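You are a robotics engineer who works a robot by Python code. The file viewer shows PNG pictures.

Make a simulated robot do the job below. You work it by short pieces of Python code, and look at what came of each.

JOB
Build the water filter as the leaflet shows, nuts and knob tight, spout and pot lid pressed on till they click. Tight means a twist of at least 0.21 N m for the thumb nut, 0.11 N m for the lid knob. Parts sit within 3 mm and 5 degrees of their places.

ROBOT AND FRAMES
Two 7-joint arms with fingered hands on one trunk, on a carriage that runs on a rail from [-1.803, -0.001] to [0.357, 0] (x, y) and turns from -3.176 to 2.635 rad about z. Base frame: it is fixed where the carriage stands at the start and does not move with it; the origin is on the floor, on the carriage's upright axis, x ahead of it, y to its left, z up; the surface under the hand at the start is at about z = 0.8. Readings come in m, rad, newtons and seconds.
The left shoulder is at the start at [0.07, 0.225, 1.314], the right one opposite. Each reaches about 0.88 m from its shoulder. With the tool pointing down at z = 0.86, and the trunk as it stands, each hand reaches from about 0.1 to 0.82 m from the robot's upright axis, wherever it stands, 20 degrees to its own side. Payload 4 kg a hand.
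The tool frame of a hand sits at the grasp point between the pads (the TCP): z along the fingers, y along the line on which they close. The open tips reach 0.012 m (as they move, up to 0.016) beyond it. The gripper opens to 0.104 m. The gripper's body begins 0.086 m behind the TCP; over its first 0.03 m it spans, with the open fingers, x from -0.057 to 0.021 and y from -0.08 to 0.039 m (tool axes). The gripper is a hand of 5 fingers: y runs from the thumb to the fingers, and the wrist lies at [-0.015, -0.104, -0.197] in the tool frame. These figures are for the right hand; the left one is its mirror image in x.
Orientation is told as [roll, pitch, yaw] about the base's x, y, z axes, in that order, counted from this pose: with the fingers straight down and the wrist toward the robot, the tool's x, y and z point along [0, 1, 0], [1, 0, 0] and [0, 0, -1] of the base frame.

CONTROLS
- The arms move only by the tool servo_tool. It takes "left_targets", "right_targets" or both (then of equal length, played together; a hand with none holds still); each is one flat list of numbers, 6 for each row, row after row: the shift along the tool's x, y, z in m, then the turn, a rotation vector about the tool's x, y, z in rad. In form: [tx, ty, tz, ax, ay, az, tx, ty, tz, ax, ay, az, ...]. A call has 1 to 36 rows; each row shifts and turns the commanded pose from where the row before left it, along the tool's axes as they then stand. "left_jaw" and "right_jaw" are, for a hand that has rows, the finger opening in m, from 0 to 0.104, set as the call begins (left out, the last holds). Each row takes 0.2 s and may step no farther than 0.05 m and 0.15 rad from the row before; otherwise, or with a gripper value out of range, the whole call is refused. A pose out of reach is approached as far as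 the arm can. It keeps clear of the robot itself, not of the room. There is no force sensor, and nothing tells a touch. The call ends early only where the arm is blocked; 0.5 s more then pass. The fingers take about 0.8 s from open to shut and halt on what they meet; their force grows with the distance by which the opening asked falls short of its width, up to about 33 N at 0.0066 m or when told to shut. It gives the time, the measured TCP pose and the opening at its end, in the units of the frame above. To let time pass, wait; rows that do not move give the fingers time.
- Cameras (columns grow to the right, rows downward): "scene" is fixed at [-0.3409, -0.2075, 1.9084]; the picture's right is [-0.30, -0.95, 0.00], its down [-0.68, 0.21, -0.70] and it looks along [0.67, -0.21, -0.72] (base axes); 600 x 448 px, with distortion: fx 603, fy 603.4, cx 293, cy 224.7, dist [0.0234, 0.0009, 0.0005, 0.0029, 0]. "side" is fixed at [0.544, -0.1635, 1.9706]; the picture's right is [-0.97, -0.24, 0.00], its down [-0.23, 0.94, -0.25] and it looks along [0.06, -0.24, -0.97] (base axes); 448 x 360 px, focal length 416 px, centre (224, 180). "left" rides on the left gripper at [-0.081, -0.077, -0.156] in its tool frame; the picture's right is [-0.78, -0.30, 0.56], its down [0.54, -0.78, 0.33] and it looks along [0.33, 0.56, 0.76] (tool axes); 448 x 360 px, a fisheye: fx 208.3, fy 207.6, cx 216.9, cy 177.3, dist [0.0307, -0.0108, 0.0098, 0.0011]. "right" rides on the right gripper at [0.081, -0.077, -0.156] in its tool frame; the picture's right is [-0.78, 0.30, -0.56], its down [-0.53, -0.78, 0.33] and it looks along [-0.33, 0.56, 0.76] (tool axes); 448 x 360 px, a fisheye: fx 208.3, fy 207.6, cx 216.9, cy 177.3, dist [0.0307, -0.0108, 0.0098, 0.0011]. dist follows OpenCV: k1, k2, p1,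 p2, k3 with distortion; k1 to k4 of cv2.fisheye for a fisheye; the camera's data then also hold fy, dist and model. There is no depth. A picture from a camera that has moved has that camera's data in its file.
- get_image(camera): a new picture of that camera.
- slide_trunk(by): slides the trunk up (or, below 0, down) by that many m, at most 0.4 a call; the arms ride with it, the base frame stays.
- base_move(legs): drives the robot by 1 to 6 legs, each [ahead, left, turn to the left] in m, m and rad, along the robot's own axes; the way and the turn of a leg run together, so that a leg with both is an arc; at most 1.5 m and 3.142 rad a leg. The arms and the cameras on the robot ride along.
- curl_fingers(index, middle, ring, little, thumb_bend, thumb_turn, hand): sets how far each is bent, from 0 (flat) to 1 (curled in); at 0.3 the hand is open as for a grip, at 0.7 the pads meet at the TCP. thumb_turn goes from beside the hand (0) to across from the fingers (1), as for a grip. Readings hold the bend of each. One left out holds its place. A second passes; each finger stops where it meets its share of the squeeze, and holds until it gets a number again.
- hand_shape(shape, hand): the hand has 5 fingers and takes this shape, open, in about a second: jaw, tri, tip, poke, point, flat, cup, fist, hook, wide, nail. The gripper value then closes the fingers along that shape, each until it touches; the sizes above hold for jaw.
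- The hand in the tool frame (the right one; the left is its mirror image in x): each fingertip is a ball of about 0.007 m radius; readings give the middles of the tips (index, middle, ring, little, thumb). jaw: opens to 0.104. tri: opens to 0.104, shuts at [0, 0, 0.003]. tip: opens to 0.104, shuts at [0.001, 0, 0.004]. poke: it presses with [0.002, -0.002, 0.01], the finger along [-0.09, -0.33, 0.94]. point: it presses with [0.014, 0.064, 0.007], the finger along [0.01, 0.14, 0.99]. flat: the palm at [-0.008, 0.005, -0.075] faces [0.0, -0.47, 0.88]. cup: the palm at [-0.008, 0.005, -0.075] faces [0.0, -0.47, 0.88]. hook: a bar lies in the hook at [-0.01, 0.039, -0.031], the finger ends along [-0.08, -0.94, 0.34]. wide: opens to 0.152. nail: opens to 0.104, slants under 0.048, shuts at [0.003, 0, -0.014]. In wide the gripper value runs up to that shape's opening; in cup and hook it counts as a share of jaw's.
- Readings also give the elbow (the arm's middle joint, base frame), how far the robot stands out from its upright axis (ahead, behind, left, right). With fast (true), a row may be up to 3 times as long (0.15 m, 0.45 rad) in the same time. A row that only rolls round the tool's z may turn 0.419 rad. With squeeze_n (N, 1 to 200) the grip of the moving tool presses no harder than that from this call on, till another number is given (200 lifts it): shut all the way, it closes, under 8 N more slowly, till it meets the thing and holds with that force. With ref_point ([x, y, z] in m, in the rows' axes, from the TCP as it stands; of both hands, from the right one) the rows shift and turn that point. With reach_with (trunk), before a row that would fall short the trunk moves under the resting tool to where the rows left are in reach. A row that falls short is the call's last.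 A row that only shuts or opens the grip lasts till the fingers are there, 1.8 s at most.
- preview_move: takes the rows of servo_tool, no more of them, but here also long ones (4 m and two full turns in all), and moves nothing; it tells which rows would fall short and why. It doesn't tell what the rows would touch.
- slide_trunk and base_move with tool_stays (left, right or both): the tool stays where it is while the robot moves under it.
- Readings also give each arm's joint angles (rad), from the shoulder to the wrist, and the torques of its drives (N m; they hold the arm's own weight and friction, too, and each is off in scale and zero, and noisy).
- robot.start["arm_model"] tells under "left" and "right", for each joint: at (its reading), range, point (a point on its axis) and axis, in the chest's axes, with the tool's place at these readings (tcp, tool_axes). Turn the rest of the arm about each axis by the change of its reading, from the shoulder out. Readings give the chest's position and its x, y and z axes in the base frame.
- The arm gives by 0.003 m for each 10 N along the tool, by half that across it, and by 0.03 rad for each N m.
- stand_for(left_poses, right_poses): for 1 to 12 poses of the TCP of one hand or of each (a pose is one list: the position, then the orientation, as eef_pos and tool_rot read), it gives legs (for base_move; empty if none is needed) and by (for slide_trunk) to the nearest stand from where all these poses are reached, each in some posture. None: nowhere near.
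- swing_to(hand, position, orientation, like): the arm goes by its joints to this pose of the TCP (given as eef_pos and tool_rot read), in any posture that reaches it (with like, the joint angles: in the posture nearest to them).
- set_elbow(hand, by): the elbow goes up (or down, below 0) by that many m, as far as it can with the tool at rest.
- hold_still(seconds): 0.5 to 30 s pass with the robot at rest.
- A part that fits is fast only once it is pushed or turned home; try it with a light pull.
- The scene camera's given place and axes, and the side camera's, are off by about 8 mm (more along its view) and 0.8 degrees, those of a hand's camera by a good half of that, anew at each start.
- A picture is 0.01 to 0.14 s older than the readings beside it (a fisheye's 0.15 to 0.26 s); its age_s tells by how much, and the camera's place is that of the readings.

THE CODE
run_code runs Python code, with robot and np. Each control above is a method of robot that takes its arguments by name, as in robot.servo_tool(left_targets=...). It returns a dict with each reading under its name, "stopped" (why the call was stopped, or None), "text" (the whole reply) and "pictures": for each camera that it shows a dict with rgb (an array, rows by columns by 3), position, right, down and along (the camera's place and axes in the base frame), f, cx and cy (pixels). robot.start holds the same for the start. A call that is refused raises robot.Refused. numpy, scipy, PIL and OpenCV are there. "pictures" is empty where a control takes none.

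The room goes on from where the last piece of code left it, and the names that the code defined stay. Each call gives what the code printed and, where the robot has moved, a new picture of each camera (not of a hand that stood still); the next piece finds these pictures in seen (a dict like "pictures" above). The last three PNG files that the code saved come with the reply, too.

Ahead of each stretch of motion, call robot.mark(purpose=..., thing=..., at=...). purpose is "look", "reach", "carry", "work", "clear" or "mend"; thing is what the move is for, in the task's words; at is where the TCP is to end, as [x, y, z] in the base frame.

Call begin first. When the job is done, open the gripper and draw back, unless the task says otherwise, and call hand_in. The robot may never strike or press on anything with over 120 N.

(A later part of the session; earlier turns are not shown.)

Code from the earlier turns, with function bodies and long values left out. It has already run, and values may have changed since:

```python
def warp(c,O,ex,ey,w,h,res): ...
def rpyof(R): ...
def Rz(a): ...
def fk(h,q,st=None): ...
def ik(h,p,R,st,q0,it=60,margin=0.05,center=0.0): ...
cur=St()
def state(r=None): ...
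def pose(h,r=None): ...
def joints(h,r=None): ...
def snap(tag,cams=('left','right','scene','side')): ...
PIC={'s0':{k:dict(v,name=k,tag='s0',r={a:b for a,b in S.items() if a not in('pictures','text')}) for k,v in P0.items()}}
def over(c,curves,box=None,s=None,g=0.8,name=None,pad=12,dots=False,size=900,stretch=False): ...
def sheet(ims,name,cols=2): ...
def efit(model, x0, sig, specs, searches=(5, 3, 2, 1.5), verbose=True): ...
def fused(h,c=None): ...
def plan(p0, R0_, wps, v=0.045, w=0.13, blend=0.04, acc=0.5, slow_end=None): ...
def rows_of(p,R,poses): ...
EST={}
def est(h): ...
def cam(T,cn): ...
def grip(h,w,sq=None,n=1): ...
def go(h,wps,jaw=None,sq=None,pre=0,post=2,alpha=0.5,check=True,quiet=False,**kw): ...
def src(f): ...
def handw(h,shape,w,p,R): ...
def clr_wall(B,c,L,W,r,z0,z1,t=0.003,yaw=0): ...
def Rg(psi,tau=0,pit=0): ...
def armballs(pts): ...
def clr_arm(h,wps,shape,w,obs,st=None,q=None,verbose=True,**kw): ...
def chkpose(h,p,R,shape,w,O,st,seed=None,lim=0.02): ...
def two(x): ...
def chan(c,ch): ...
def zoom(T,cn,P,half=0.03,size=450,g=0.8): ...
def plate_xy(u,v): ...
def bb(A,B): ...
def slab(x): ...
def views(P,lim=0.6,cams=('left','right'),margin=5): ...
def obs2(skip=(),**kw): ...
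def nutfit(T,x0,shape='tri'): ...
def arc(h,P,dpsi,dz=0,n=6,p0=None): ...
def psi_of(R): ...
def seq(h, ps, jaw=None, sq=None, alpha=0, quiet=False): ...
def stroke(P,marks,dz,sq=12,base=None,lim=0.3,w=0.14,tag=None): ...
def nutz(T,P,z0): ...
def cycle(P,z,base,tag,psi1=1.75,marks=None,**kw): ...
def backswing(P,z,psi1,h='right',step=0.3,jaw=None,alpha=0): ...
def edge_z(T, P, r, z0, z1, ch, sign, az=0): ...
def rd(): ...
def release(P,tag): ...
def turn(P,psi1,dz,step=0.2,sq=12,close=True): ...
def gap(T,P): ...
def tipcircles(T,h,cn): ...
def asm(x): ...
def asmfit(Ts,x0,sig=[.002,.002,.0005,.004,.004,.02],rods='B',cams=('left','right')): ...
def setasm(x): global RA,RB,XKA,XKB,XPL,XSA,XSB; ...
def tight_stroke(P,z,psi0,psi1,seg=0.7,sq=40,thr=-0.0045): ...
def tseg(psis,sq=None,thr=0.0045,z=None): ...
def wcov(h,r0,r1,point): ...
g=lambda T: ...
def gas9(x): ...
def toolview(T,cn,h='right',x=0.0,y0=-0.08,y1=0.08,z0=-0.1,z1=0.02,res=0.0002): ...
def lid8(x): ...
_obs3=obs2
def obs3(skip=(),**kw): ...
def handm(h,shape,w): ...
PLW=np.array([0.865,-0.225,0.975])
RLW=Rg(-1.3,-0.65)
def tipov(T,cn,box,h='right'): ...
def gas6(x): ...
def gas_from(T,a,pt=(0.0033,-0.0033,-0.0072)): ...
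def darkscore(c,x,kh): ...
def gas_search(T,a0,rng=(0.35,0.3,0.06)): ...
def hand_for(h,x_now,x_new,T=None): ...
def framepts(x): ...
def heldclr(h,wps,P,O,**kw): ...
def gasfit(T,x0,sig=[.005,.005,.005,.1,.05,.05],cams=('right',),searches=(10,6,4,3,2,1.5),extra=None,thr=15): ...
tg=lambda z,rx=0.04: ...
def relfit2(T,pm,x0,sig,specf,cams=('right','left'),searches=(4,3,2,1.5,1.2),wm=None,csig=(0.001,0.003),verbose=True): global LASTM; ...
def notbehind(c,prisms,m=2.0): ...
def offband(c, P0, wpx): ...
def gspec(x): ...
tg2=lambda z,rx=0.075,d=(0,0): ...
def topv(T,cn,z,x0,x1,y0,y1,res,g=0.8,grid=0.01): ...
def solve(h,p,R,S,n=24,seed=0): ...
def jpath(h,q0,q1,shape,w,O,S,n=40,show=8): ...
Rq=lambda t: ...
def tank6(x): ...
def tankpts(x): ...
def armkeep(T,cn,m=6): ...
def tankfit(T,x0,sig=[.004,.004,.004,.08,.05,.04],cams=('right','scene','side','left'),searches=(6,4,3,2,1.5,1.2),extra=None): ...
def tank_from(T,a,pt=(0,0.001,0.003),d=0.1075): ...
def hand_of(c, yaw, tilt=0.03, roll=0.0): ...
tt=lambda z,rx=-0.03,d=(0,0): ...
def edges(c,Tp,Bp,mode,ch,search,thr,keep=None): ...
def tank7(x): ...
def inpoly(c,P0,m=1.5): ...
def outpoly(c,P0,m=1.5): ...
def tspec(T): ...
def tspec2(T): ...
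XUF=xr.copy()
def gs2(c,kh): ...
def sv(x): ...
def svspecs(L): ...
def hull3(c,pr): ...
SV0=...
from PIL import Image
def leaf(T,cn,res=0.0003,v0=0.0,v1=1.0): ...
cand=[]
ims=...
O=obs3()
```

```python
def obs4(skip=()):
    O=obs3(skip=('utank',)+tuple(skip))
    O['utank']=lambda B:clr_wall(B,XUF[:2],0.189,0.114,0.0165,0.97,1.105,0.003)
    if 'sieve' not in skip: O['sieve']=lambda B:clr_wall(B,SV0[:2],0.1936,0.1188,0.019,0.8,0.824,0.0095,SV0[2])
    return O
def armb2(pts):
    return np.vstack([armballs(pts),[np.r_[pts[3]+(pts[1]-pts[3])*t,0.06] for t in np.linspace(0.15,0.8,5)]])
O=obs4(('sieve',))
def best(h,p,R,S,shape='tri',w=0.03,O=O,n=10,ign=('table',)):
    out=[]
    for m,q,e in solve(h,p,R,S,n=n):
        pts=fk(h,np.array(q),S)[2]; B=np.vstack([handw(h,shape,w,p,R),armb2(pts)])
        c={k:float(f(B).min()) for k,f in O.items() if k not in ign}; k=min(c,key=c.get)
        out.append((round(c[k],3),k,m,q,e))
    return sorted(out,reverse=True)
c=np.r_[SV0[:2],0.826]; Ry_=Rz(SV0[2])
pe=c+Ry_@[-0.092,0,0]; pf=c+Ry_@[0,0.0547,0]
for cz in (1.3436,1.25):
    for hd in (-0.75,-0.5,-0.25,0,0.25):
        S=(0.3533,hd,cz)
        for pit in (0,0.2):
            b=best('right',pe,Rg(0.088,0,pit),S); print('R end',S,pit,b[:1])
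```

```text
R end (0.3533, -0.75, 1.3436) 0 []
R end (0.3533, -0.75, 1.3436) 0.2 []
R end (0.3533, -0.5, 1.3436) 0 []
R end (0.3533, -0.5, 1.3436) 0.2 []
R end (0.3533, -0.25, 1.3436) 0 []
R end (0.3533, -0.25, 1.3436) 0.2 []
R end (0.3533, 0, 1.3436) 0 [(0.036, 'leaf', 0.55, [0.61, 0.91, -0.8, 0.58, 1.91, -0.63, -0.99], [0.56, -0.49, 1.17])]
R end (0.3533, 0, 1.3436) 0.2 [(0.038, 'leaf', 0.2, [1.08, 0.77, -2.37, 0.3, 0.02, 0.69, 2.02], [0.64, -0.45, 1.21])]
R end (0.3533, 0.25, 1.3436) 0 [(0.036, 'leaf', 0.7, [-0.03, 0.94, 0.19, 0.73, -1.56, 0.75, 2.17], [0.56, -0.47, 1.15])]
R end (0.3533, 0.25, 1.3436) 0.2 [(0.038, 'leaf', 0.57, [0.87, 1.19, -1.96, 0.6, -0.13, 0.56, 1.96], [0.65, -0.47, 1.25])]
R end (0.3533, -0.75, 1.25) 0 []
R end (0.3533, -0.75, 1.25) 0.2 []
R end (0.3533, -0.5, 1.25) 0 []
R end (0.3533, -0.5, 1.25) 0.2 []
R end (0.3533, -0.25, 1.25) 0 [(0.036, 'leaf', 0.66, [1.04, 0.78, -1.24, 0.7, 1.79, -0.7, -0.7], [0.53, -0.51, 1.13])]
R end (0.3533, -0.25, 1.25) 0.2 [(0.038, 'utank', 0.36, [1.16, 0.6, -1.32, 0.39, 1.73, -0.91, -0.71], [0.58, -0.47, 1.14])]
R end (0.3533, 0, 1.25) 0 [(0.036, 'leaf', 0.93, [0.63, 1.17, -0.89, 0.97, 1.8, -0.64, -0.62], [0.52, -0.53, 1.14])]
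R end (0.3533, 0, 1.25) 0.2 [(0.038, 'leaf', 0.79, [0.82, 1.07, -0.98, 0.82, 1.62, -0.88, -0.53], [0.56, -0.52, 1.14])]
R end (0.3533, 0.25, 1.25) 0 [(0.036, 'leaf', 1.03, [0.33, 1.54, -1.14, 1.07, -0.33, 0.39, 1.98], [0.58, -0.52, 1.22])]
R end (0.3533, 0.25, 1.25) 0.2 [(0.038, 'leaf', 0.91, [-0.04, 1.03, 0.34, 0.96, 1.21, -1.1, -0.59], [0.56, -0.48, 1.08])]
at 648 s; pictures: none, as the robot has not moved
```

```python
for cz in (1.3436,1.25,1.15):
    for hd in (-1.0,-1.3,-1.6):
        S=(0.3533,hd,cz)
        for pit,tau in ((0,0),(0.25,0),(0,0.25),(0,-0.25)):
            b=best('left',pf,Rg(-1.483,tau,pit),S,n=8); 
            if b: print('L front',S,pit,tau,b[:1])
```

```text
L front (0.3533, -1.3, 1.3436) 0 0.25 [(-0.022, 'utank', 0.38, [1.02, 0.56, -1.59, 0.42, 1.73, -0.33, -0.48], [0.81, -0.21, 1.19])]
L front (0.3533, -1.6, 1.3436) 0 0 [(0.018, 'utank', 0.16, [1.12, 0.94, -2.41, 0.58, 0.52, 0.41, 1.66], [0.84, -0.27, 1.24])]
L front (0.3533, -1.6, 1.3436) 0 0.25 [(0.012, 'utank', 0.24, [1.2, 1.01, -2.33, 0.85, 1.88, 0.0, 0.02], [0.85, -0.26, 1.26])]
L front (0.3533, -1.3, 1.25) 0 0 [(0.015, 'utank', 0.6, [0.93, 0.68, -0.8, 0.64, 1.34, -0.78, -0.52], [0.85, -0.17, 1.1])]
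L front (0.3533, -1.3, 1.25) 0 0.25 [(0.011, 'utank', 0.76, [1.26, 0.8, -1.81, 0.89, 1.36, -0.43, 0.07], [0.87, -0.17, 1.17])]
L front (0.3533, -1.6, 1.25) 0 0 [(0.038, 'utank', 0.93, [0.44, 1.16, -0.59, 0.97, 1.56, -0.65, -0.39], [0.88, -0.16, 1.12])]
L front (0.3533, -1.6, 1.25) 0.25 0 [(0.018, 'utank', 0.56, [1.3, 1.09, -2.01, 0.72, 2.25, -0.68, -0.5], [0.86, -0.25, 1.2])]
L front (0.3533, -1.6, 1.25) 0 0.25 [(0.024, 'utank', 0.05, [0.71, 1.28, -1.16, 1.16, -2.03, 0.47, -2.95], [0.89, -0.17, 1.17])]
L front (0.3533, -1.6, 1.25) 0 -0.25 [(0.029, 'utank', 0.61, [0.55, 1.04, -0.48, 0.65, 1.82, -0.89, -0.71], [0.86, -0.19, 1.11])]
L front (0.3533, -1.0, 1.15) 0 0.25 [(-0.006, 'utank', 0.56, [1.38, 0.34, -1.63, 0.6, 1.47, -0.68, -0.25], [0.83, -0.16, 1.09])]
L front (0.3533, -1.3, 1.15) 0 0 [(0.043, 'utank', 0.58, [1.53, 0.88, -1.99, 0.91, 2.06, -0.58, -0.35], [0.89, -0.16, 1.13])]
L front (0.3533, -1.3, 1.15) 0.25 0 [(-0.01, 'utank', 0.48, [1.5, 0.65, -2.0, 0.52, 2.13, -0.93, -0.44], [0.85, -0.23, 1.12])]
L front (0.3533, -1.3, 1.15) 0 0.25 [(0.026, 'asm', 0.86, [1.4, 0.93, -1.71, 1.1, 1.28, -0.65, 0.1], [0.9, -0.14, 1.11])]
L front (0.3533, -1.3, 1.15) 0 -0.25 [(0.03, 'wall', 0.55, [1.08, 0.73, -0.73, 0.59, 1.5, -1.07, -0.54], [0.86, -0.18, 1.04])]
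L front (0.3533, -1.6, 1.15) 0 0 [(0.048, 'asm', 1.13, [0.51, 1.34, -0.63, 1.17, 1.56, -0.76, -0.22], [0.9, -0.14, 1.08])]
L front (0.3533, -1.6, 1.15) 0.25 0 [(0.023, 'utank', 0.57, [1.58, 1.24, -2.0, 0.94, 1.95, -0.86, -0.29], [0.89, -0.21, 1.14])]
L front (0.3533, -1.6, 1.15) 0 0.25 [(0.026, 'asm', 1.17, [0.55, 1.39, -0.75, 1.34, 1.14, -0.72, 0.11], [0.91, -0.14, 1.09])]
L front (0.3533, -1.6, 1.15) 0 -0.25 [(0.03, 'wall', 0.22, [1.71, 1.3, -2.34, 0.92, -0.41, 0.67, 2.37], [0.9, -0.19, 1.15])]
at 648 s; pictures: none, as the robot has not moved
```

```python
cand=[]
for T in PIC:
    for cn in ('left','right'):
        if cn in PIC[T]:
            try: c_=cam(T,cn)
            except Exception as e: continue
            P=np.r_[SV0[:2],0.82]; d=P-c_['position']; L=np.linalg.norm(d); ca=d@c_['along']/L
            if ca>0.55: cand.append((round(float(L),3),T,cn,round(float(ca),2),int(np.degrees(np.arcsin(-d[2]/L)))))
cand=sorted(cand); print(cand[:40]); print(SV0)
sel=[];last=None
for L,T,cn,ca,el in cand:
    if last is None or abs(L-last)>0.012: sel.append((T,cn)); last=L
    if len(sel)==9: break
sheet([zoom(T,cn,np.r_[SV0[:2],0.815],0.125,620) for T,cn in sel],'a.png',cols=3)
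```

```text
[(0.232, 's10', 'left', 0.77, 55), (0.249, 's6', 'left', 0.6, 44), (0.258, 's11', 'left', 0.78, 59), (0.266, 's5', 'left', 0.61, 49), (0.296, 's4', 'left', 0.68, 55), (0.314, 's51', 'left', 0.91, 51), (0.314, 's52', 'left', 0.91, 51), (0.338, 's50', 'left', 0.89, 49), (0.373, 's83', 'right', 0.96, 31), (0.395, 's82', 'right', 0.98, 36), (0.409, 's18', 'left', 0.87, 21), (0.411, 's34', 'left', 0.87, 24), (0.412, 's40', 'left', 0.91, 21), (0.412, 's41', 'left', 0.91, 21), (0.412, 's42', 'left', 0.87, 20), (0.422, 's43', 'left', 0.9, 23), (0.424, 's72', 'right', 0.88, 28), (0.428, 's33', 'left', 0.9, 28), (0.43, 's19', 'left', 0.92, 27), (0.433, 's8', 'left', 0.95, 47), (0.437, 's7', 'left', 0.95, 46), (0.437, 's9', 'left', 0.95, 47), (0.439, 's73', 'right', 0.9, 31), (0.44, 's70', 'right', 0.91, 31), (0.44, 's71', 'right', 0.91, 31), (0.444, 's13', 'left', 0.92, 46), (0.445, 's12', 'left', 0.92, 46), (0.477, 's3', 'left', 0.94, 48), (0.481, 's2', 'left', 0.94, 48), (0.5, 's17', 'left', 0.96, 36), (0.502, 's23', 'left', 0.94, 29), (0.502, 's95', 'right', 0.63, 15), (0.503, 's24', 'left', 0.96, 30), (0.503, 's25', 'left', 0.96, 30), (0.503, 's26', 'left', 0.96, 30), (0.503, 's27', 'left', 0.96, 30), (0.503, 's28', 'left', 0.96, 30), (0.503, 's29', 'left', 0.96, 30), (0.503, 's30', 'left', 0.96, 30), (0.503, 's31', 'left', 0.96, 30)]
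[ 0.996  -0.6039  0.0878  0.1936  0.1188  0.019   0.8241  0.0025  0.0083  0.0082  0.8017]
at 648 s; pictures: a.png
```

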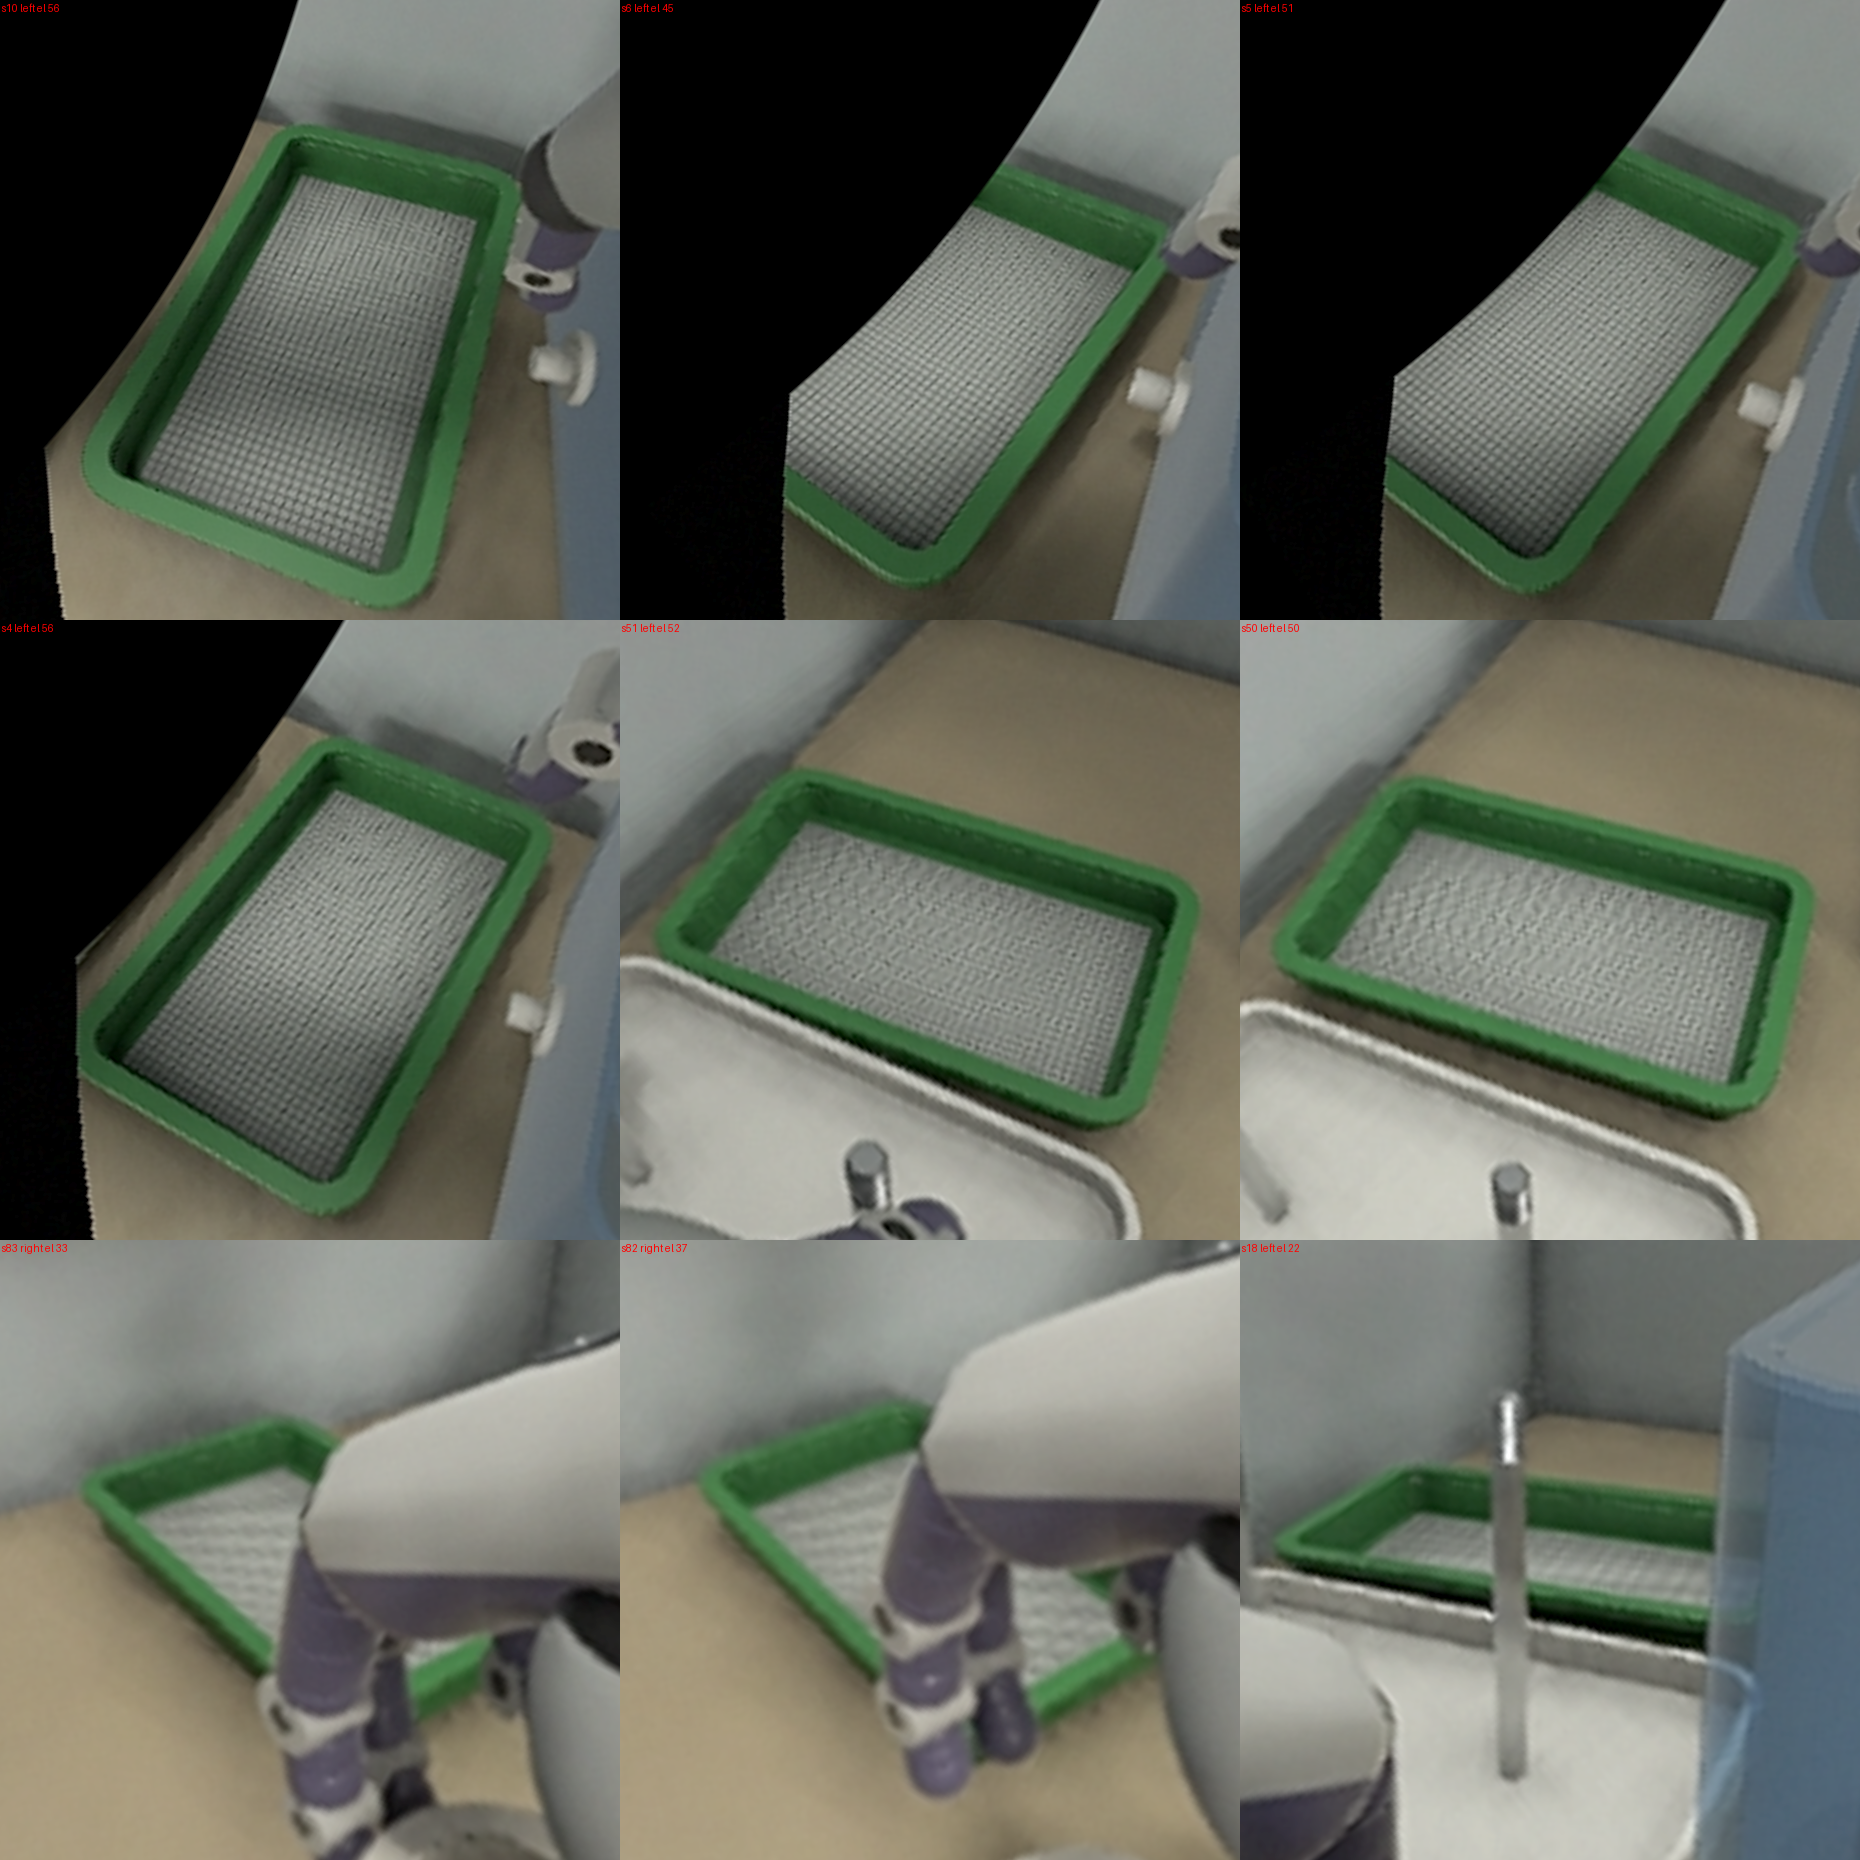

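```python
O=obs4(('sieve',))
pp=np.array([XUF[0]-0.092,XUF[1],1.135])
def okrange(h,p,S,psis,tau=0,pit=0):
    s=''
    for ps_ in psis:
        b=solve(h,p,Rg(ps_,tau,pit),S,n=6); s+=' %.1f:%s'%(ps_,('%.1f'%b[0][0]) if b else '-')
    return s
for S in [(0.3533,-0.75,1.3436),(0.3533,-0.75,1.43),(0.3533,-0.4,1.43),(0.2,0,1.3436),(0.2,-0.4,1.3436),(0.2,-0.4,1.43),(0.2,-0.75,1.43)]:
    b=best('right',pp,Rg(0,0,-0.1),S,ign=('table','utank'),n=8)
    print(S,'place',b[:1])
    print('   lid',okrange('right',[0.3068,-0.6152,0.825],S,(-1.57,-0.8,0,0.8)))
    print('   knob',okrange('right',[0.7545,-0.3635,1.14],S,(-1.5,-1,-0.5,0,0.5,1,1.5,2)))
```

```text
(0.3533, -0.75, 1.3436) place [(0.06, 'nB', 0.3, [1.16, 0.78, -1.19, 2.21, 0.96, -1.19, 0.63], [0.27, -0.54, 1.25])]
   lid  -1.6:0.7 -0.8:0.7 0.0:0.8 0.8:0.8
   knob  -1.5:0.1 -1.0:0.1 -0.5:0.5 0.0:0.7 0.5:0.8 1.0:0.7 1.5:0.4 2.0:0.3
(0.3533, -0.75, 1.43) place [(0.06, 'nB', 0.36, [0.91, 0.76, -1.19, 2.15, 0.75, -1.09, 0.57], [0.25, -0.52, 1.28])]
   lid  -1.6:0.9 -0.8:0.5 0.0:1.0 0.8:0.6
   knob  -1.5:0.1 -1.0:0.2 -0.5:0.6 0.0:0.7 0.5:0.9 1.0:0.8 1.5:0.5 2.0:0.3
(0.3533, -0.4, 1.43) place [(0.06, 'nB', 0.11, [0.63, 1.28, -0.99, 2.4, 0.63, -0.96, 0.84], [0.28, -0.56, 1.34])]
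   lid  -1.6:0.3 -0.8:0.6 0.0:0.7 0.8:0.6
   knob  -1.5:0.1 -1.0:0.1 -0.5:0.4 0.0:0.4 0.5:0.6 1.0:0.8 1.5:0.6 2.0:0.3
(0.2, 0, 1.3436) place [(0.06, 'nB', 0.23, [0.82, 1.61, -0.92, 2.29, 0.96, -0.94, 0.9], [0.28, -0.57, 1.35])]
   lid  -1.6:0.1 -0.8:0.5 0.0:0.5 0.8:0.5
   knob  -1.5:0.1 -1.0:0.1 -0.5:0.5 0.0:0.6 0.5:0.7 1.0:0.8 1.5:0.4 2.0:0.3
(0.2, -0.4, 1.3436) place [(0.06, 'nB', 0.51, [1.17, 0.89, -1.15, 2.0, 0.93, -1.17, 0.69], [0.27, -0.55, 1.26])]
   lid  -1.6:0.2 -0.8:0.4 0.0:0.7 0.8:0.8
   knob  -1.5:0.1 -1.0:0.2 -0.5:0.6 0.0:0.8 0.5:0.9 1.0:0.7 1.5:0.3 2.0:-
(0.2, -0.4, 1.43) place [(0.06, 'nB', 0.57, [0.95, 0.86, -1.14, 1.95, 0.74, -1.04, 0.68], [0.26, -0.54, 1.3])]
   lid  -1.6:0.2 -0.8:0.4 0.0:0.8 0.8:0.8
   knob  -1.5:0.1 -1.0:0.3 -0.5:0.6 0.0:1.0 0.5:1.0 1.0:0.8 1.5:0.4 2.0:-
(0.2, -0.75, 1.43) place [(0.06, 'nB', 0.78, [1.13, 0.38, -1.32, 1.62, 0.83, -0.99, 0.51], [0.24, -0.49, 1.3])]
   lid  -1.6:0.8 -0.8:1.2 0.0:1.0 0.8:0.4
   knob  -1.5:- -1.0:0.2 -0.5:0.4 0.0:0.5 0.5:0.4 1.0:- 1.5:- 2.0:-
at 648 s; pictures: none, as the robot has not moved
```

```python
print(np.round(fk('left',joints('left'),state())[2],3))
Rp=Rg(0.088,0,-0.1)
for hd in (-0.4,-0.3,-0.2,-0.1,0):
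    S=(0.3533,hd,1.3436)
    print(hd,best('right',pe,Rp,S,n=8)[:2]); print('   L',chkpose('left',PLW,RLW,'tip',0.024,obs4(),S))
S=(0.3533,-0.1,1.3436)
print(robot.stand_for(right_poses=[[float(a) for a in list(pe)+list(rpyof(Rp))]]))
```

```text
[[ 0.51   0.066  1.344]
 [ 0.558  0.117  1.344]
 [ 0.638  0.148  1.289]
 [ 0.832  0.201  1.16 ]
 [ 0.884  0.112  1.141]
 [ 0.962 -0.09   1.123]
 [ 0.945 -0.129  1.088]]
-0.4 []
   L ('ik 0.000', array([ 0.86,  0.34, -0.95,  1.15,  1.63, -1.12, -0.27]), array([0.78, 0.17, 1.14]), {})
-0.3 []
   L ('ik 0.000', array([ 0.92,  0.19, -0.99,  1.01,  1.63, -1.15, -0.34]), array([0.76, 0.16, 1.15]), {})
-0.2 [(0.035, 'leaf', 0.18, [0.99, 0.6, -1.82, 0.21, -0.13, 0.62, 1.69], [0.58, -0.45, 1.18]), (0.035, 'leaf', 0.17, [0.88, 0.57, -0.76, 0.21, -1.24, 0.69, 1.82], [0.57, -0.45, 1.17])]
   L ('ik 0.000', array([ 0.97,  0.03, -1.02,  0.84,  1.64, -1.18, -0.42]), array([0.75, 0.14, 1.16]), {})
-0.1 [(0.035, 'leaf', 0.47, [0.68, 0.78, -0.73, 0.5, 1.91, -0.62, -1.14], [0.55, -0.48, 1.16]), (0.035, 'leaf', 0.47, [0.66, 0.76, -0.63, 0.5, -1.33, 0.64, 2.01], [0.55, -0.47, 1.15])]
   L ('ik 0.000', array([ 1.02, -0.15, -1.03,  0.62,  1.65, -1.21, -0.54]), array([0.73, 0.12, 1.18]), {})
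0 [(0.035, 'leaf', 0.6, [0.52, 0.93, -0.7, 0.63, 2.04, -0.57, -1.12], [0.54, -0.49, 1.16]), (0.035, 'leaf', 0.6, [0.46, 0.87, -0.44, 0.63, -1.34, 0.63, 2.06], [0.54, -0.48, 1.15])]
   L ('ik 0.004', array([ 1.15, -0.35, -1.4 ,  0.3 ,  2.08, -1.18, -0.72]), array([0.71, 0.09, 1.22]), {})
{'stopped': None, 'text': 'legs: [[0.0, 0.0, 1.047]]\nby: -0.3', 'legs': [[0.0, 0.0, 1.047]], 'by': -0.3, 'pictures': {}}
at 648 s; pictures: scene, side
```

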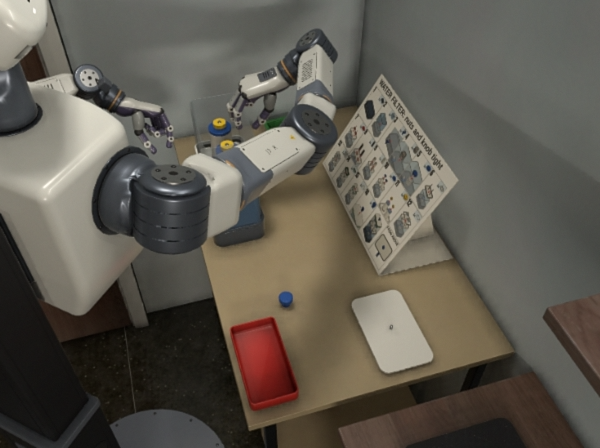

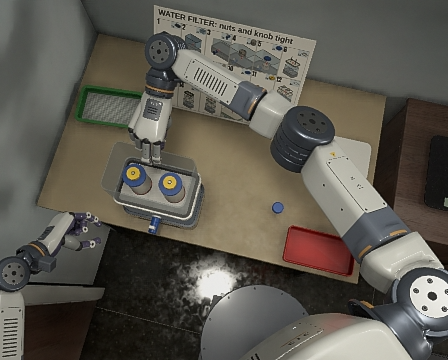

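```python
p,R=est('right'); print(p,psi_of(R))
O=obs4()
W1=[(p+[0,0,0.052],R)]
W2=[(np.array([0.765,-0.50,1.135]),Rg(1.1,0,-0.22)),(np.array([0.83,-0.565,1.02]),Rg(0.15,0,-0.1))]
q1=clr_arm('right',W1+W2,'tri',0.03,O,blend=0.02)
# base turn under the tool
q=q1
for hd in np.linspace(-0.75,-0.05,8):
    S=(0.3533,hd,1.3436); q,e,er,pts=ik('right',W2[-1][0],W2[-1][1],S,q,center=0.05); B=armb2(pts)
    print(round(hd,2),np.round(q,2),np.round(pts[3],2),{k:round(float(f(B).min()),3) for k,f in O.items() if f(B).min()<0.12})
W3=[(pe+[0,0,0.035],Rp),(pe,Rp)]
clr_arm('right',W3,'tri',0.03,O,st=S,q=q)
rows=rows_of(p,R,plan(p,R,W1+W2,blend=0.02)); print(robot.preview_move(right_targets=rows)['text'][:400])
```

```text
[ 0.755  -0.4229  1.0801] 1.5266540727895994
right ikerr 0.000 qend [ 1.07  0.28 -0.86  0.87  1.25 -1.   -0.61] q6 max 1.85 q4 max 0.89 elb [ 0.42 -0.47  1.2 ] {'nA': (0.036, 17, array([ 0.755, -0.423,  1.09 ])), 'nB': (0.038, 8, array([ 0.755, -0.423,  1.09 ])), 'utank': (0.009, 17, array([ 0.755, -0.423,  1.09 ]))}
-0.75 [ 1.07  0.28 -0.86  0.87  1.25 -1.   -0.61] [ 0.42 -0.47  1.2 ] {}
-0.65 [ 1.    0.45 -0.82  1.04  1.24 -1.   -0.53] [ 0.41 -0.49  1.19] {}
-0.55 [ 0.93  0.61 -0.78  1.17  1.25 -1.   -0.46] [ 0.4  -0.51  1.18] {}
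-0.45 [ 0.83  0.76 -0.72  1.28  1.27 -0.98 -0.41] [ 0.4  -0.52  1.18] {}
-0.35 [ 0.72  0.92 -0.65  1.38  1.32 -0.93 -0.37] [ 0.4  -0.54  1.19] {}
-0.25 [ 0.57  1.09 -0.57  1.46  1.39 -0.86 -0.33] [ 0.39 -0.55  1.21] {}
-0.15 [ 0.35  1.27 -0.47  1.52  1.51 -0.73 -0.32] [ 0.39 -0.56  1.25] {}
-0.05 [ 0.05  1.54 -0.43  1.57  1.81 -0.47 -0.39] [ 0.41 -0.57  1.33] {}
right ikerr 0.000 qend [ 0.52  0.72 -0.13  0.58  1.42 -0.75 -1.09] q6 max 0.75 q4 max 1.54 elb [ 0.55 -0.46  1.13] {'table': (0.012, 60, array([ 0.904, -0.612,  0.826])), 'leaf': (0.035, 60, array([ 0.904, -0.612,  0.826])), 'sieve': (0.011, 8, array([ 0.904, -0.612,  0.826]))}
every row is in reach
right fingertips at the last pose, as now bent (base frame): [[0.847, -0.553, 1.018], [0.85, -0.571, 1.018], [0.821, -0.591, 1.074], [0.821, -0.602, 1.081], [0.81, -0.567, 1.015]]
at 648 s; pictures: scene, side
```

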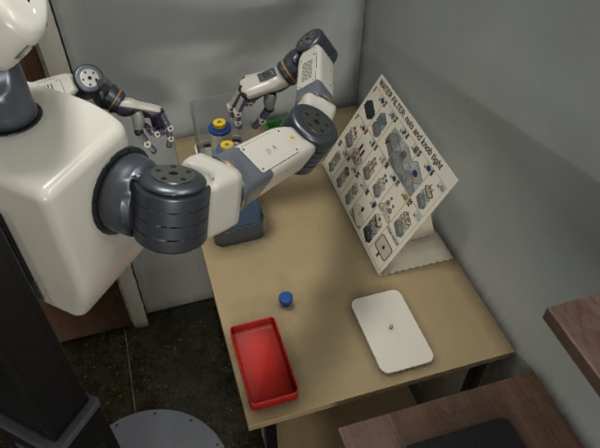

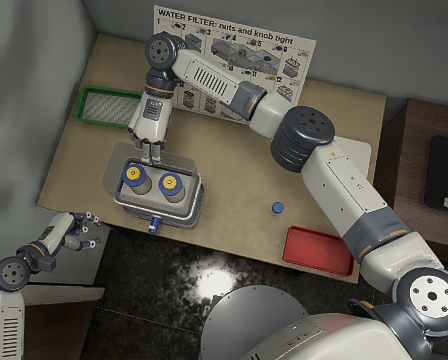

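```python
robot.mark(purpose='clear',thing='upper tank',at=[float(a) for a in W1[0][0]])
go('right',W1,post=0,alpha=0,v=0.025)
robot.mark(purpose='reach',thing='sieve',at=[float(a) for a in pe])
go('right',W2,jaw=0.03,post=2,alpha=0)
snap('s181'); print(joints('right'),cur.r['right_elbow'] if 'right_elbow' in cur.r else [k for k in cur.r if 'elb' in k])
```

```text
right 4 rows; at [ 0.7547 -0.4237  1.1322] err mm [-0.3 -0.8  0.1] rot [ 1.  3. -3.] w 0.0249 q [1.306, 0.197, -1.066, 0.723, 2.042, -1.824, -1.662] elb [0.4626, -0.4745, 1.2669] tq [20.75, -1.45, 5.65, 2.93, 0.98, -0.12, 0.16]
right 14 rows; at [ 0.8306 -0.5638  1.0192] err mm [ 0.6  1.2 -0.8] rot [ 3. -3.  0.] w 0.0297 q [1.208, 0.361, -1.243, 0.883, 1.576, -0.836, -0.583] elb [0.4074, -0.4947, 1.2357] tq [20.08, 0.45, 6.48, 3.32, 0.32, 0.78, 0.23]
[ 1.208  0.361 -1.243  0.883  1.576 -0.836 -0.583] [0.4074, -0.4947, 1.2357]
at 652 s; pictures: scene, right, side
```

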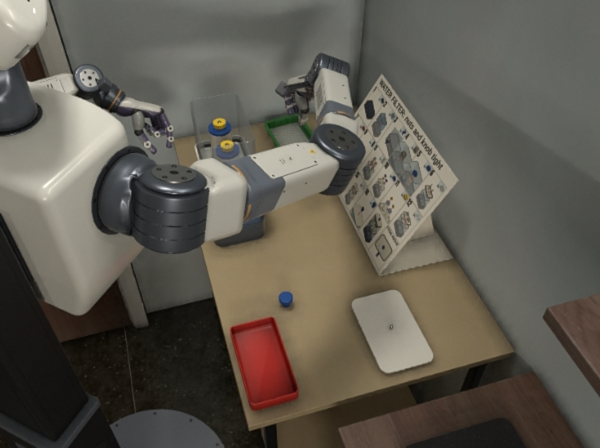

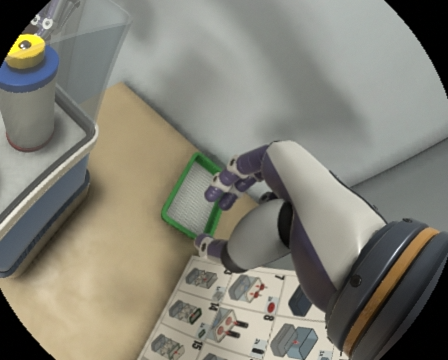

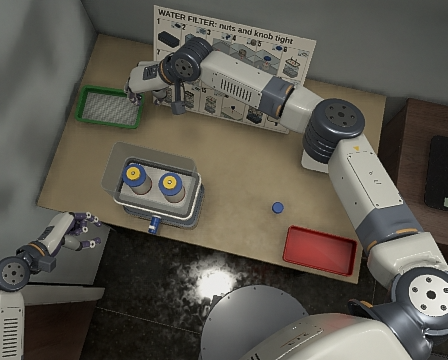

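```python
cur.r=robot.base_move(legs=[[0,0,0.70]],tool_stays='right'); EST.clear()
print(cur.r['stopped'],state(),pose('right')[0],joints('right'),cur.r['right_elbow'],pose('left')[0])
snap('s182')
p,R=est('right'); O=obs4()
W3=[(pe+[0,0,0.03],Rp)]
clr_arm('right',W3+[(pe,Rp)],'tri',0.03,O)
print(robot.preview_move(right_targets=rows_of(p,R,plan(p,R,W3+[(pe,Rp)])))['text'][:400])
```

```text
None (0.3543, -0.049, 1.3432) [ 0.8317 -0.5647  1.0187] [ 0.803  1.56  -1.213  1.58   1.847 -0.44  -0.394] [0.4184, -0.5678, 1.3335] [0.8914 0.1568 0.9745]
right ikerr 0.000 qend [ 0.52  0.77 -0.29  0.59  1.57 -0.7  -1.08] q6 max 0.70 q4 max 1.55 elb [ 0.54 -0.47  1.14] {'table': (0.012, 60, array([ 0.904, -0.612,  0.826])), 'leaf': (0.035, 60, array([ 0.904, -0.612,  0.826])), 'sieve': (0.011, 8, array([ 0.904, -0.612,  0.826]))}
every row is in reach
right fingertips at the last pose, as now bent (base frame): [[0.925, -0.6, 0.825], [0.926, -0.618, 0.825], [0.893, -0.637, 0.881], [0.893, -0.649, 0.888], [0.881, -0.613, 0.821]]
at 658 s; pictures: scene, left, side
```

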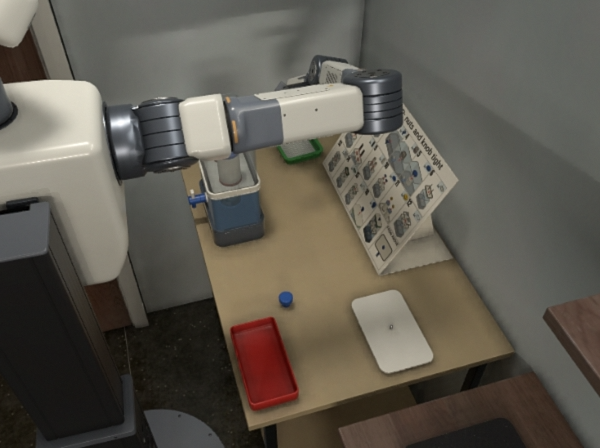

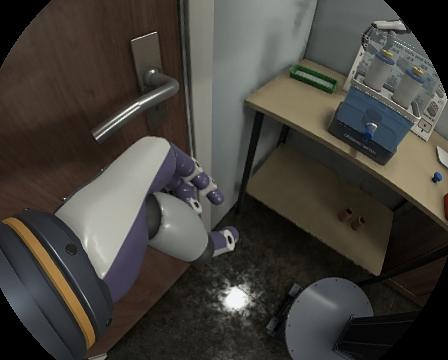

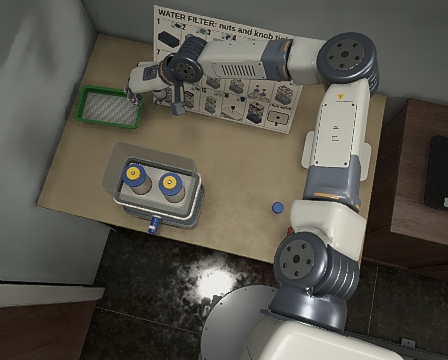

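```python
go('right',W3,post=3,alpha=0.5,slow_end=0.35)
snap('s183')
sheet([zoom('s183','right',pe,0.08,800),zoom('s183','side',np.r_[SV0[:2],0.82],0.14,800)],'a.png')
```

```text
right 9 rows; at [ 0.9037 -0.6103  0.858 ] err mm [-0.6  1.6  2. ] rot [ 4. -3.  2.] w 0.0297 q [0.661, 1.011, -1.018, 0.775, 2.15, -0.497, -1.007] elb [0.5283, -0.5097, 1.1957] tq [11.34, 11.4, 5.78, 1.16, 0.27, 0.55, 0.25]
at 660 s; pictures: scene, right, side, a.png
```

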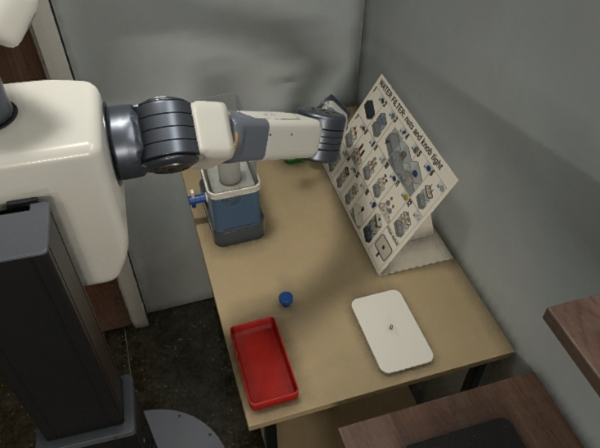

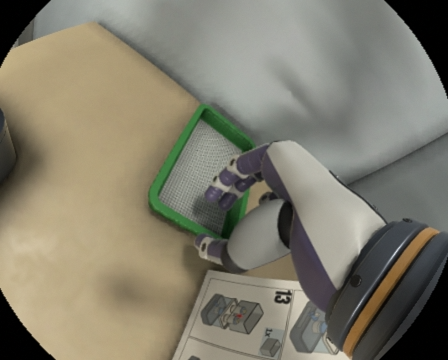

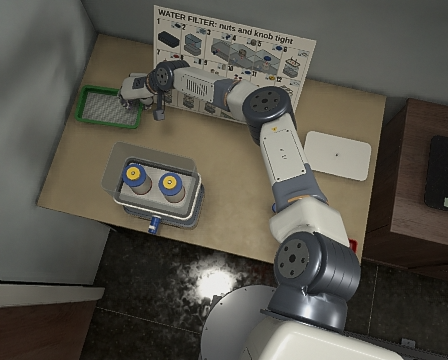

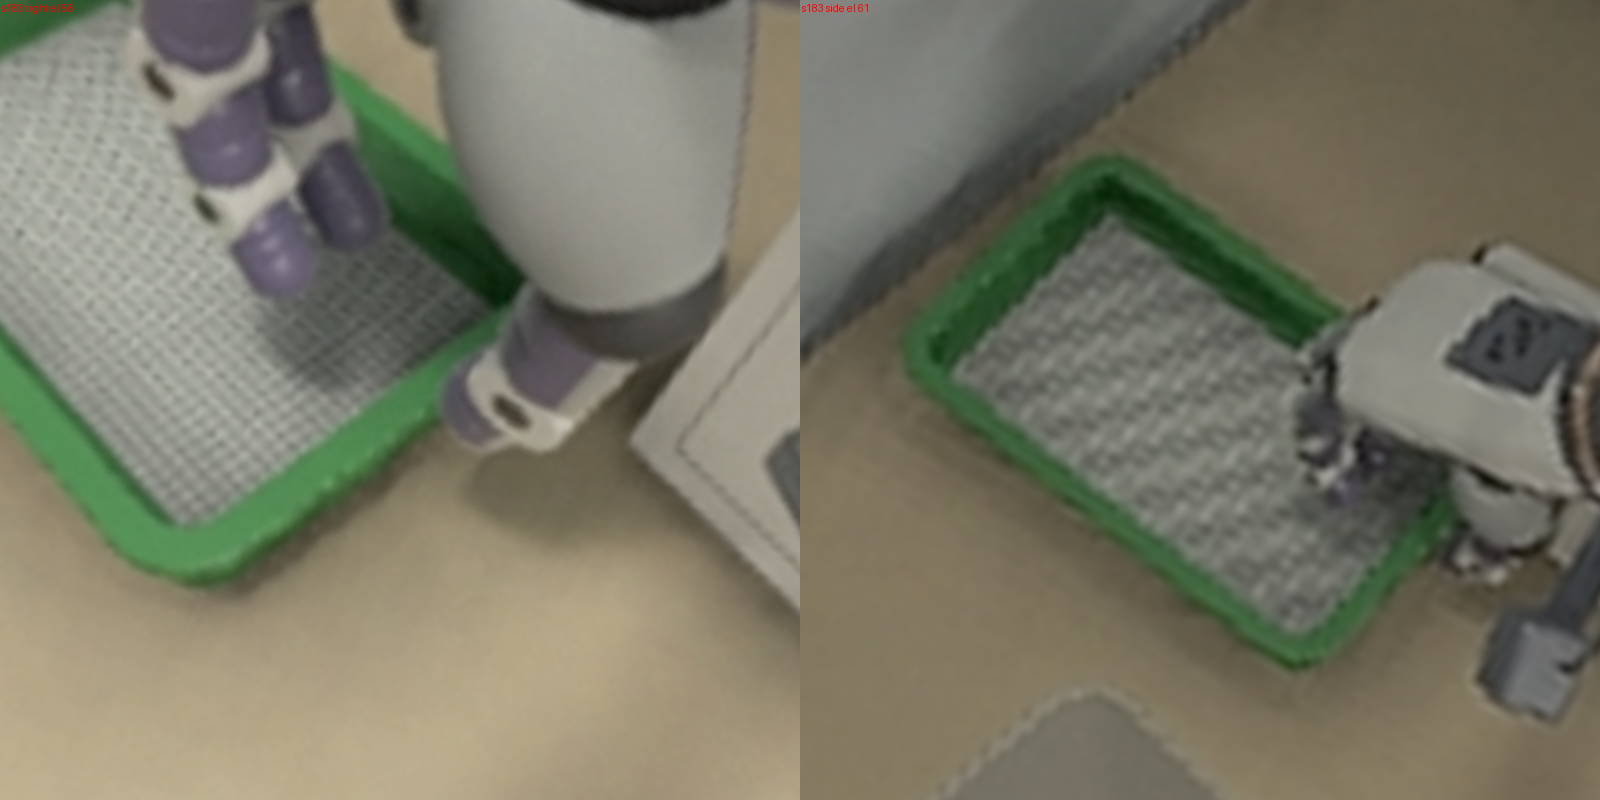

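```python
L=[('s183','right'),('s182','right'),('s181','right'),('s180','left'),('s50','left'),('s51','left'),('s82','right'),('s83','right'),('s181','side')]
sig=[.003,.003,.02,.002,.002,.002,.002,.001,.001,.001,.0005]
x1=efit(sv,SV0,sig,svspecs(L),searches=(4,3,2,1.5))
x2=efit(sv,x1,[.003,.003,.02,0,0,0,.003,0,0,0,0.003],svspecs(L[:1]),searches=(3,2,1.5))
M=sv(x2); c_=cam('s183','right')
over(c_,[M['o'][0],M['o'][1],M['i'][0],M['kb'][0]],name='a.png',size=1200)
print(fused('right'),est('right'))
```

```text
x [ 0.9955 -0.6029  0.0875  0.1933  0.1186  0.0188  0.8252  0.003   0.0085  0.0085  0.8018] 
sd [0.0001 0.0001 0.0012 0.0003 0.0002 0.0005 0.0002 0.0006 0.0001 0.0003 0.0004] 
 [('s183', 'right', 'o', 67, 0.2), ('s183', 'right', 'i', 17, 0.25), ('s183', 'right', 'i', 32, 0.19), ('s183', 'right', 'k', 3, 1.1), ('s182', 'right', 'o', 58, 0.36), ('s182', 'right', 'i', 17, 0.06), ('s182', 'right', 'i', 26, 0.11), ('s182', 'right', 'k', 0, None), ('s181', 'right', 'o', 56, 0.24), ('s181', 'right', 'i', 16, 0.43), ('s181', 'right', 'i', 24, 0.53), ('s181', 'right', 'k', 0, None), ('s180', 'left', 'o', 85, 0.21), ('s180', 'left', 'i', 30, 0.33), ('s180', 'left', 'i', 80, 0.24), ('s180', 'left', 'k', 42, 0.19), ('s50', 'left', 'o', 88, 0.1), ('s50', 'left', 'i', 31, 0.11), ('s50', 'left', 'i', 82, 0.1), ('s50', 'left', 'k', 27, 0.12), ('s51', 'left', 'o', 88, 0.1), ('s51', 'left', 'i', 31, 0.28), ('s51', 'left', 'i', 81, 0.26), ('s51', 'left', 'k', 0, None), ('s82', 'right', 'o', 29, 0.04), ('s82', 'right', 'i', 17, 0.54), ('s82', 'right', 'i', 24, 0.08), ('s82', 'right', 'k', 9, 0.44), ('s83', 'right', 'o', 36, 0.07), ('s83', 'right', 'i', 16, 0.67), ('s83', 'right', 'i', 32, 0.14), ('s83', 'right', 'k', 23, 0.09), ('s181', 'side', 'o', 54, 0.16), ('s181', 'side', 'i', 1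, 0.12), ('s181', 'side', 'i', 49, 0.4), ('s181', 'side', 'k', 0, None)]
x [ 0.9948 -0.6027  0.0866  0.1933  0.1186  0.0188  0.8261  0.003   0.0085  0.0085  0.7999] 
sd [0.0003 0.0001 0.0025 0.     0.     0.     0.0003 0.     0.     0.     0.0008] 
 [('s183', 'right', 'o', 67, 0.08), ('s183', 'right', 'i', 17, 0.08), ('s183', 'right', 'i', 32, 0.15), ('s183', 'right', 'k', 17, 0.13)]
(array([ 0.9037, -0.6103,  0.858 ]), array([[-0.0898,  0.9907,  0.1022],
       [ 0.996 ,  0.0889,  0.0131],
       [ 0.0039,  0.103 , -0.9947]])) (array([ 0.904 , -0.6111,  0.857 ]), array([[-0.0888,  0.9909,  0.1008],
       [ 0.996 ,  0.0882,  0.0109],
       [ 0.0019,  0.1014, -0.9948]]))
at 660 s; pictures: a.png
```

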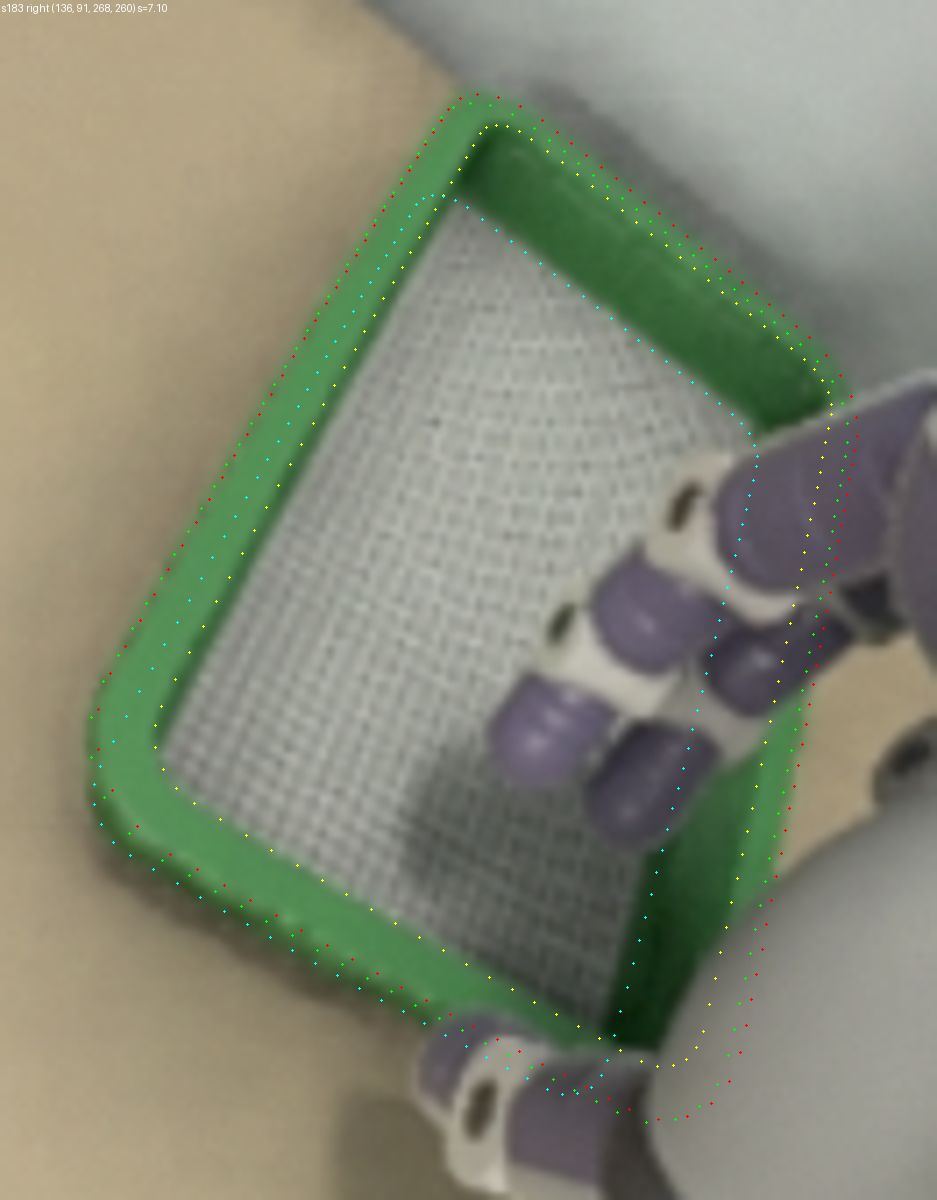

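```python
SV1=x1.copy(); SV1[:3]=[0.9951,-0.6028,0.087]; SV1[6]=0.8256
pg=np.r_[SV1[:2],0.8272]+Rz(0.087)@[-0.0928,0,0]; Rp=Rg(0.087,0,-0.1)
go('right',[(pg,Rp)],post=3,alpha=0.5,v=0.015)
snap('s184',('right','side')); r184=cur.r
print(pg,fused('right')[0])
grip('right',0.0,sq=25,n=2)
snap('s185',('right','side')); r185=cur.r
sheet([zoom(T,'right',pg,0.04,700) for T in ('s184','s185')],'a.png')
```

```text
right 6 rows; at [ 0.9029 -0.6106  0.8273] err mm [0.3 0.2 0.1] rot [-2. -0.  2.] w 0.0297 q [0.644, 0.911, -0.944, 0.621, 2.182, -0.529, -1.148] elb [0.5445, -0.4944, 1.1758] tq [12.33, 11.06, 5.23, 1.55, 0.38, 0.45, 0.24]
[ 0.9027 -0.6109  0.8272] [ 0.9029 -0.6106  0.8273]
right grip w 0.0022 tips [[0.0083, 0.0069, 0.0037], [-0.0091, 0.0075, 0.0043], [-0.0249, -0.0067, -0.0617], [-0.0362, -0.0074, -0.0672], [-0.0002, -0.0108, 0.0031]] bend [0.7, 0.7, 0.99, 1.0, 0.67, 1.0] pos [0.9026, -0.6108, 0.8277] None
at 663 s; pictures: scene, right, side, a.png
```

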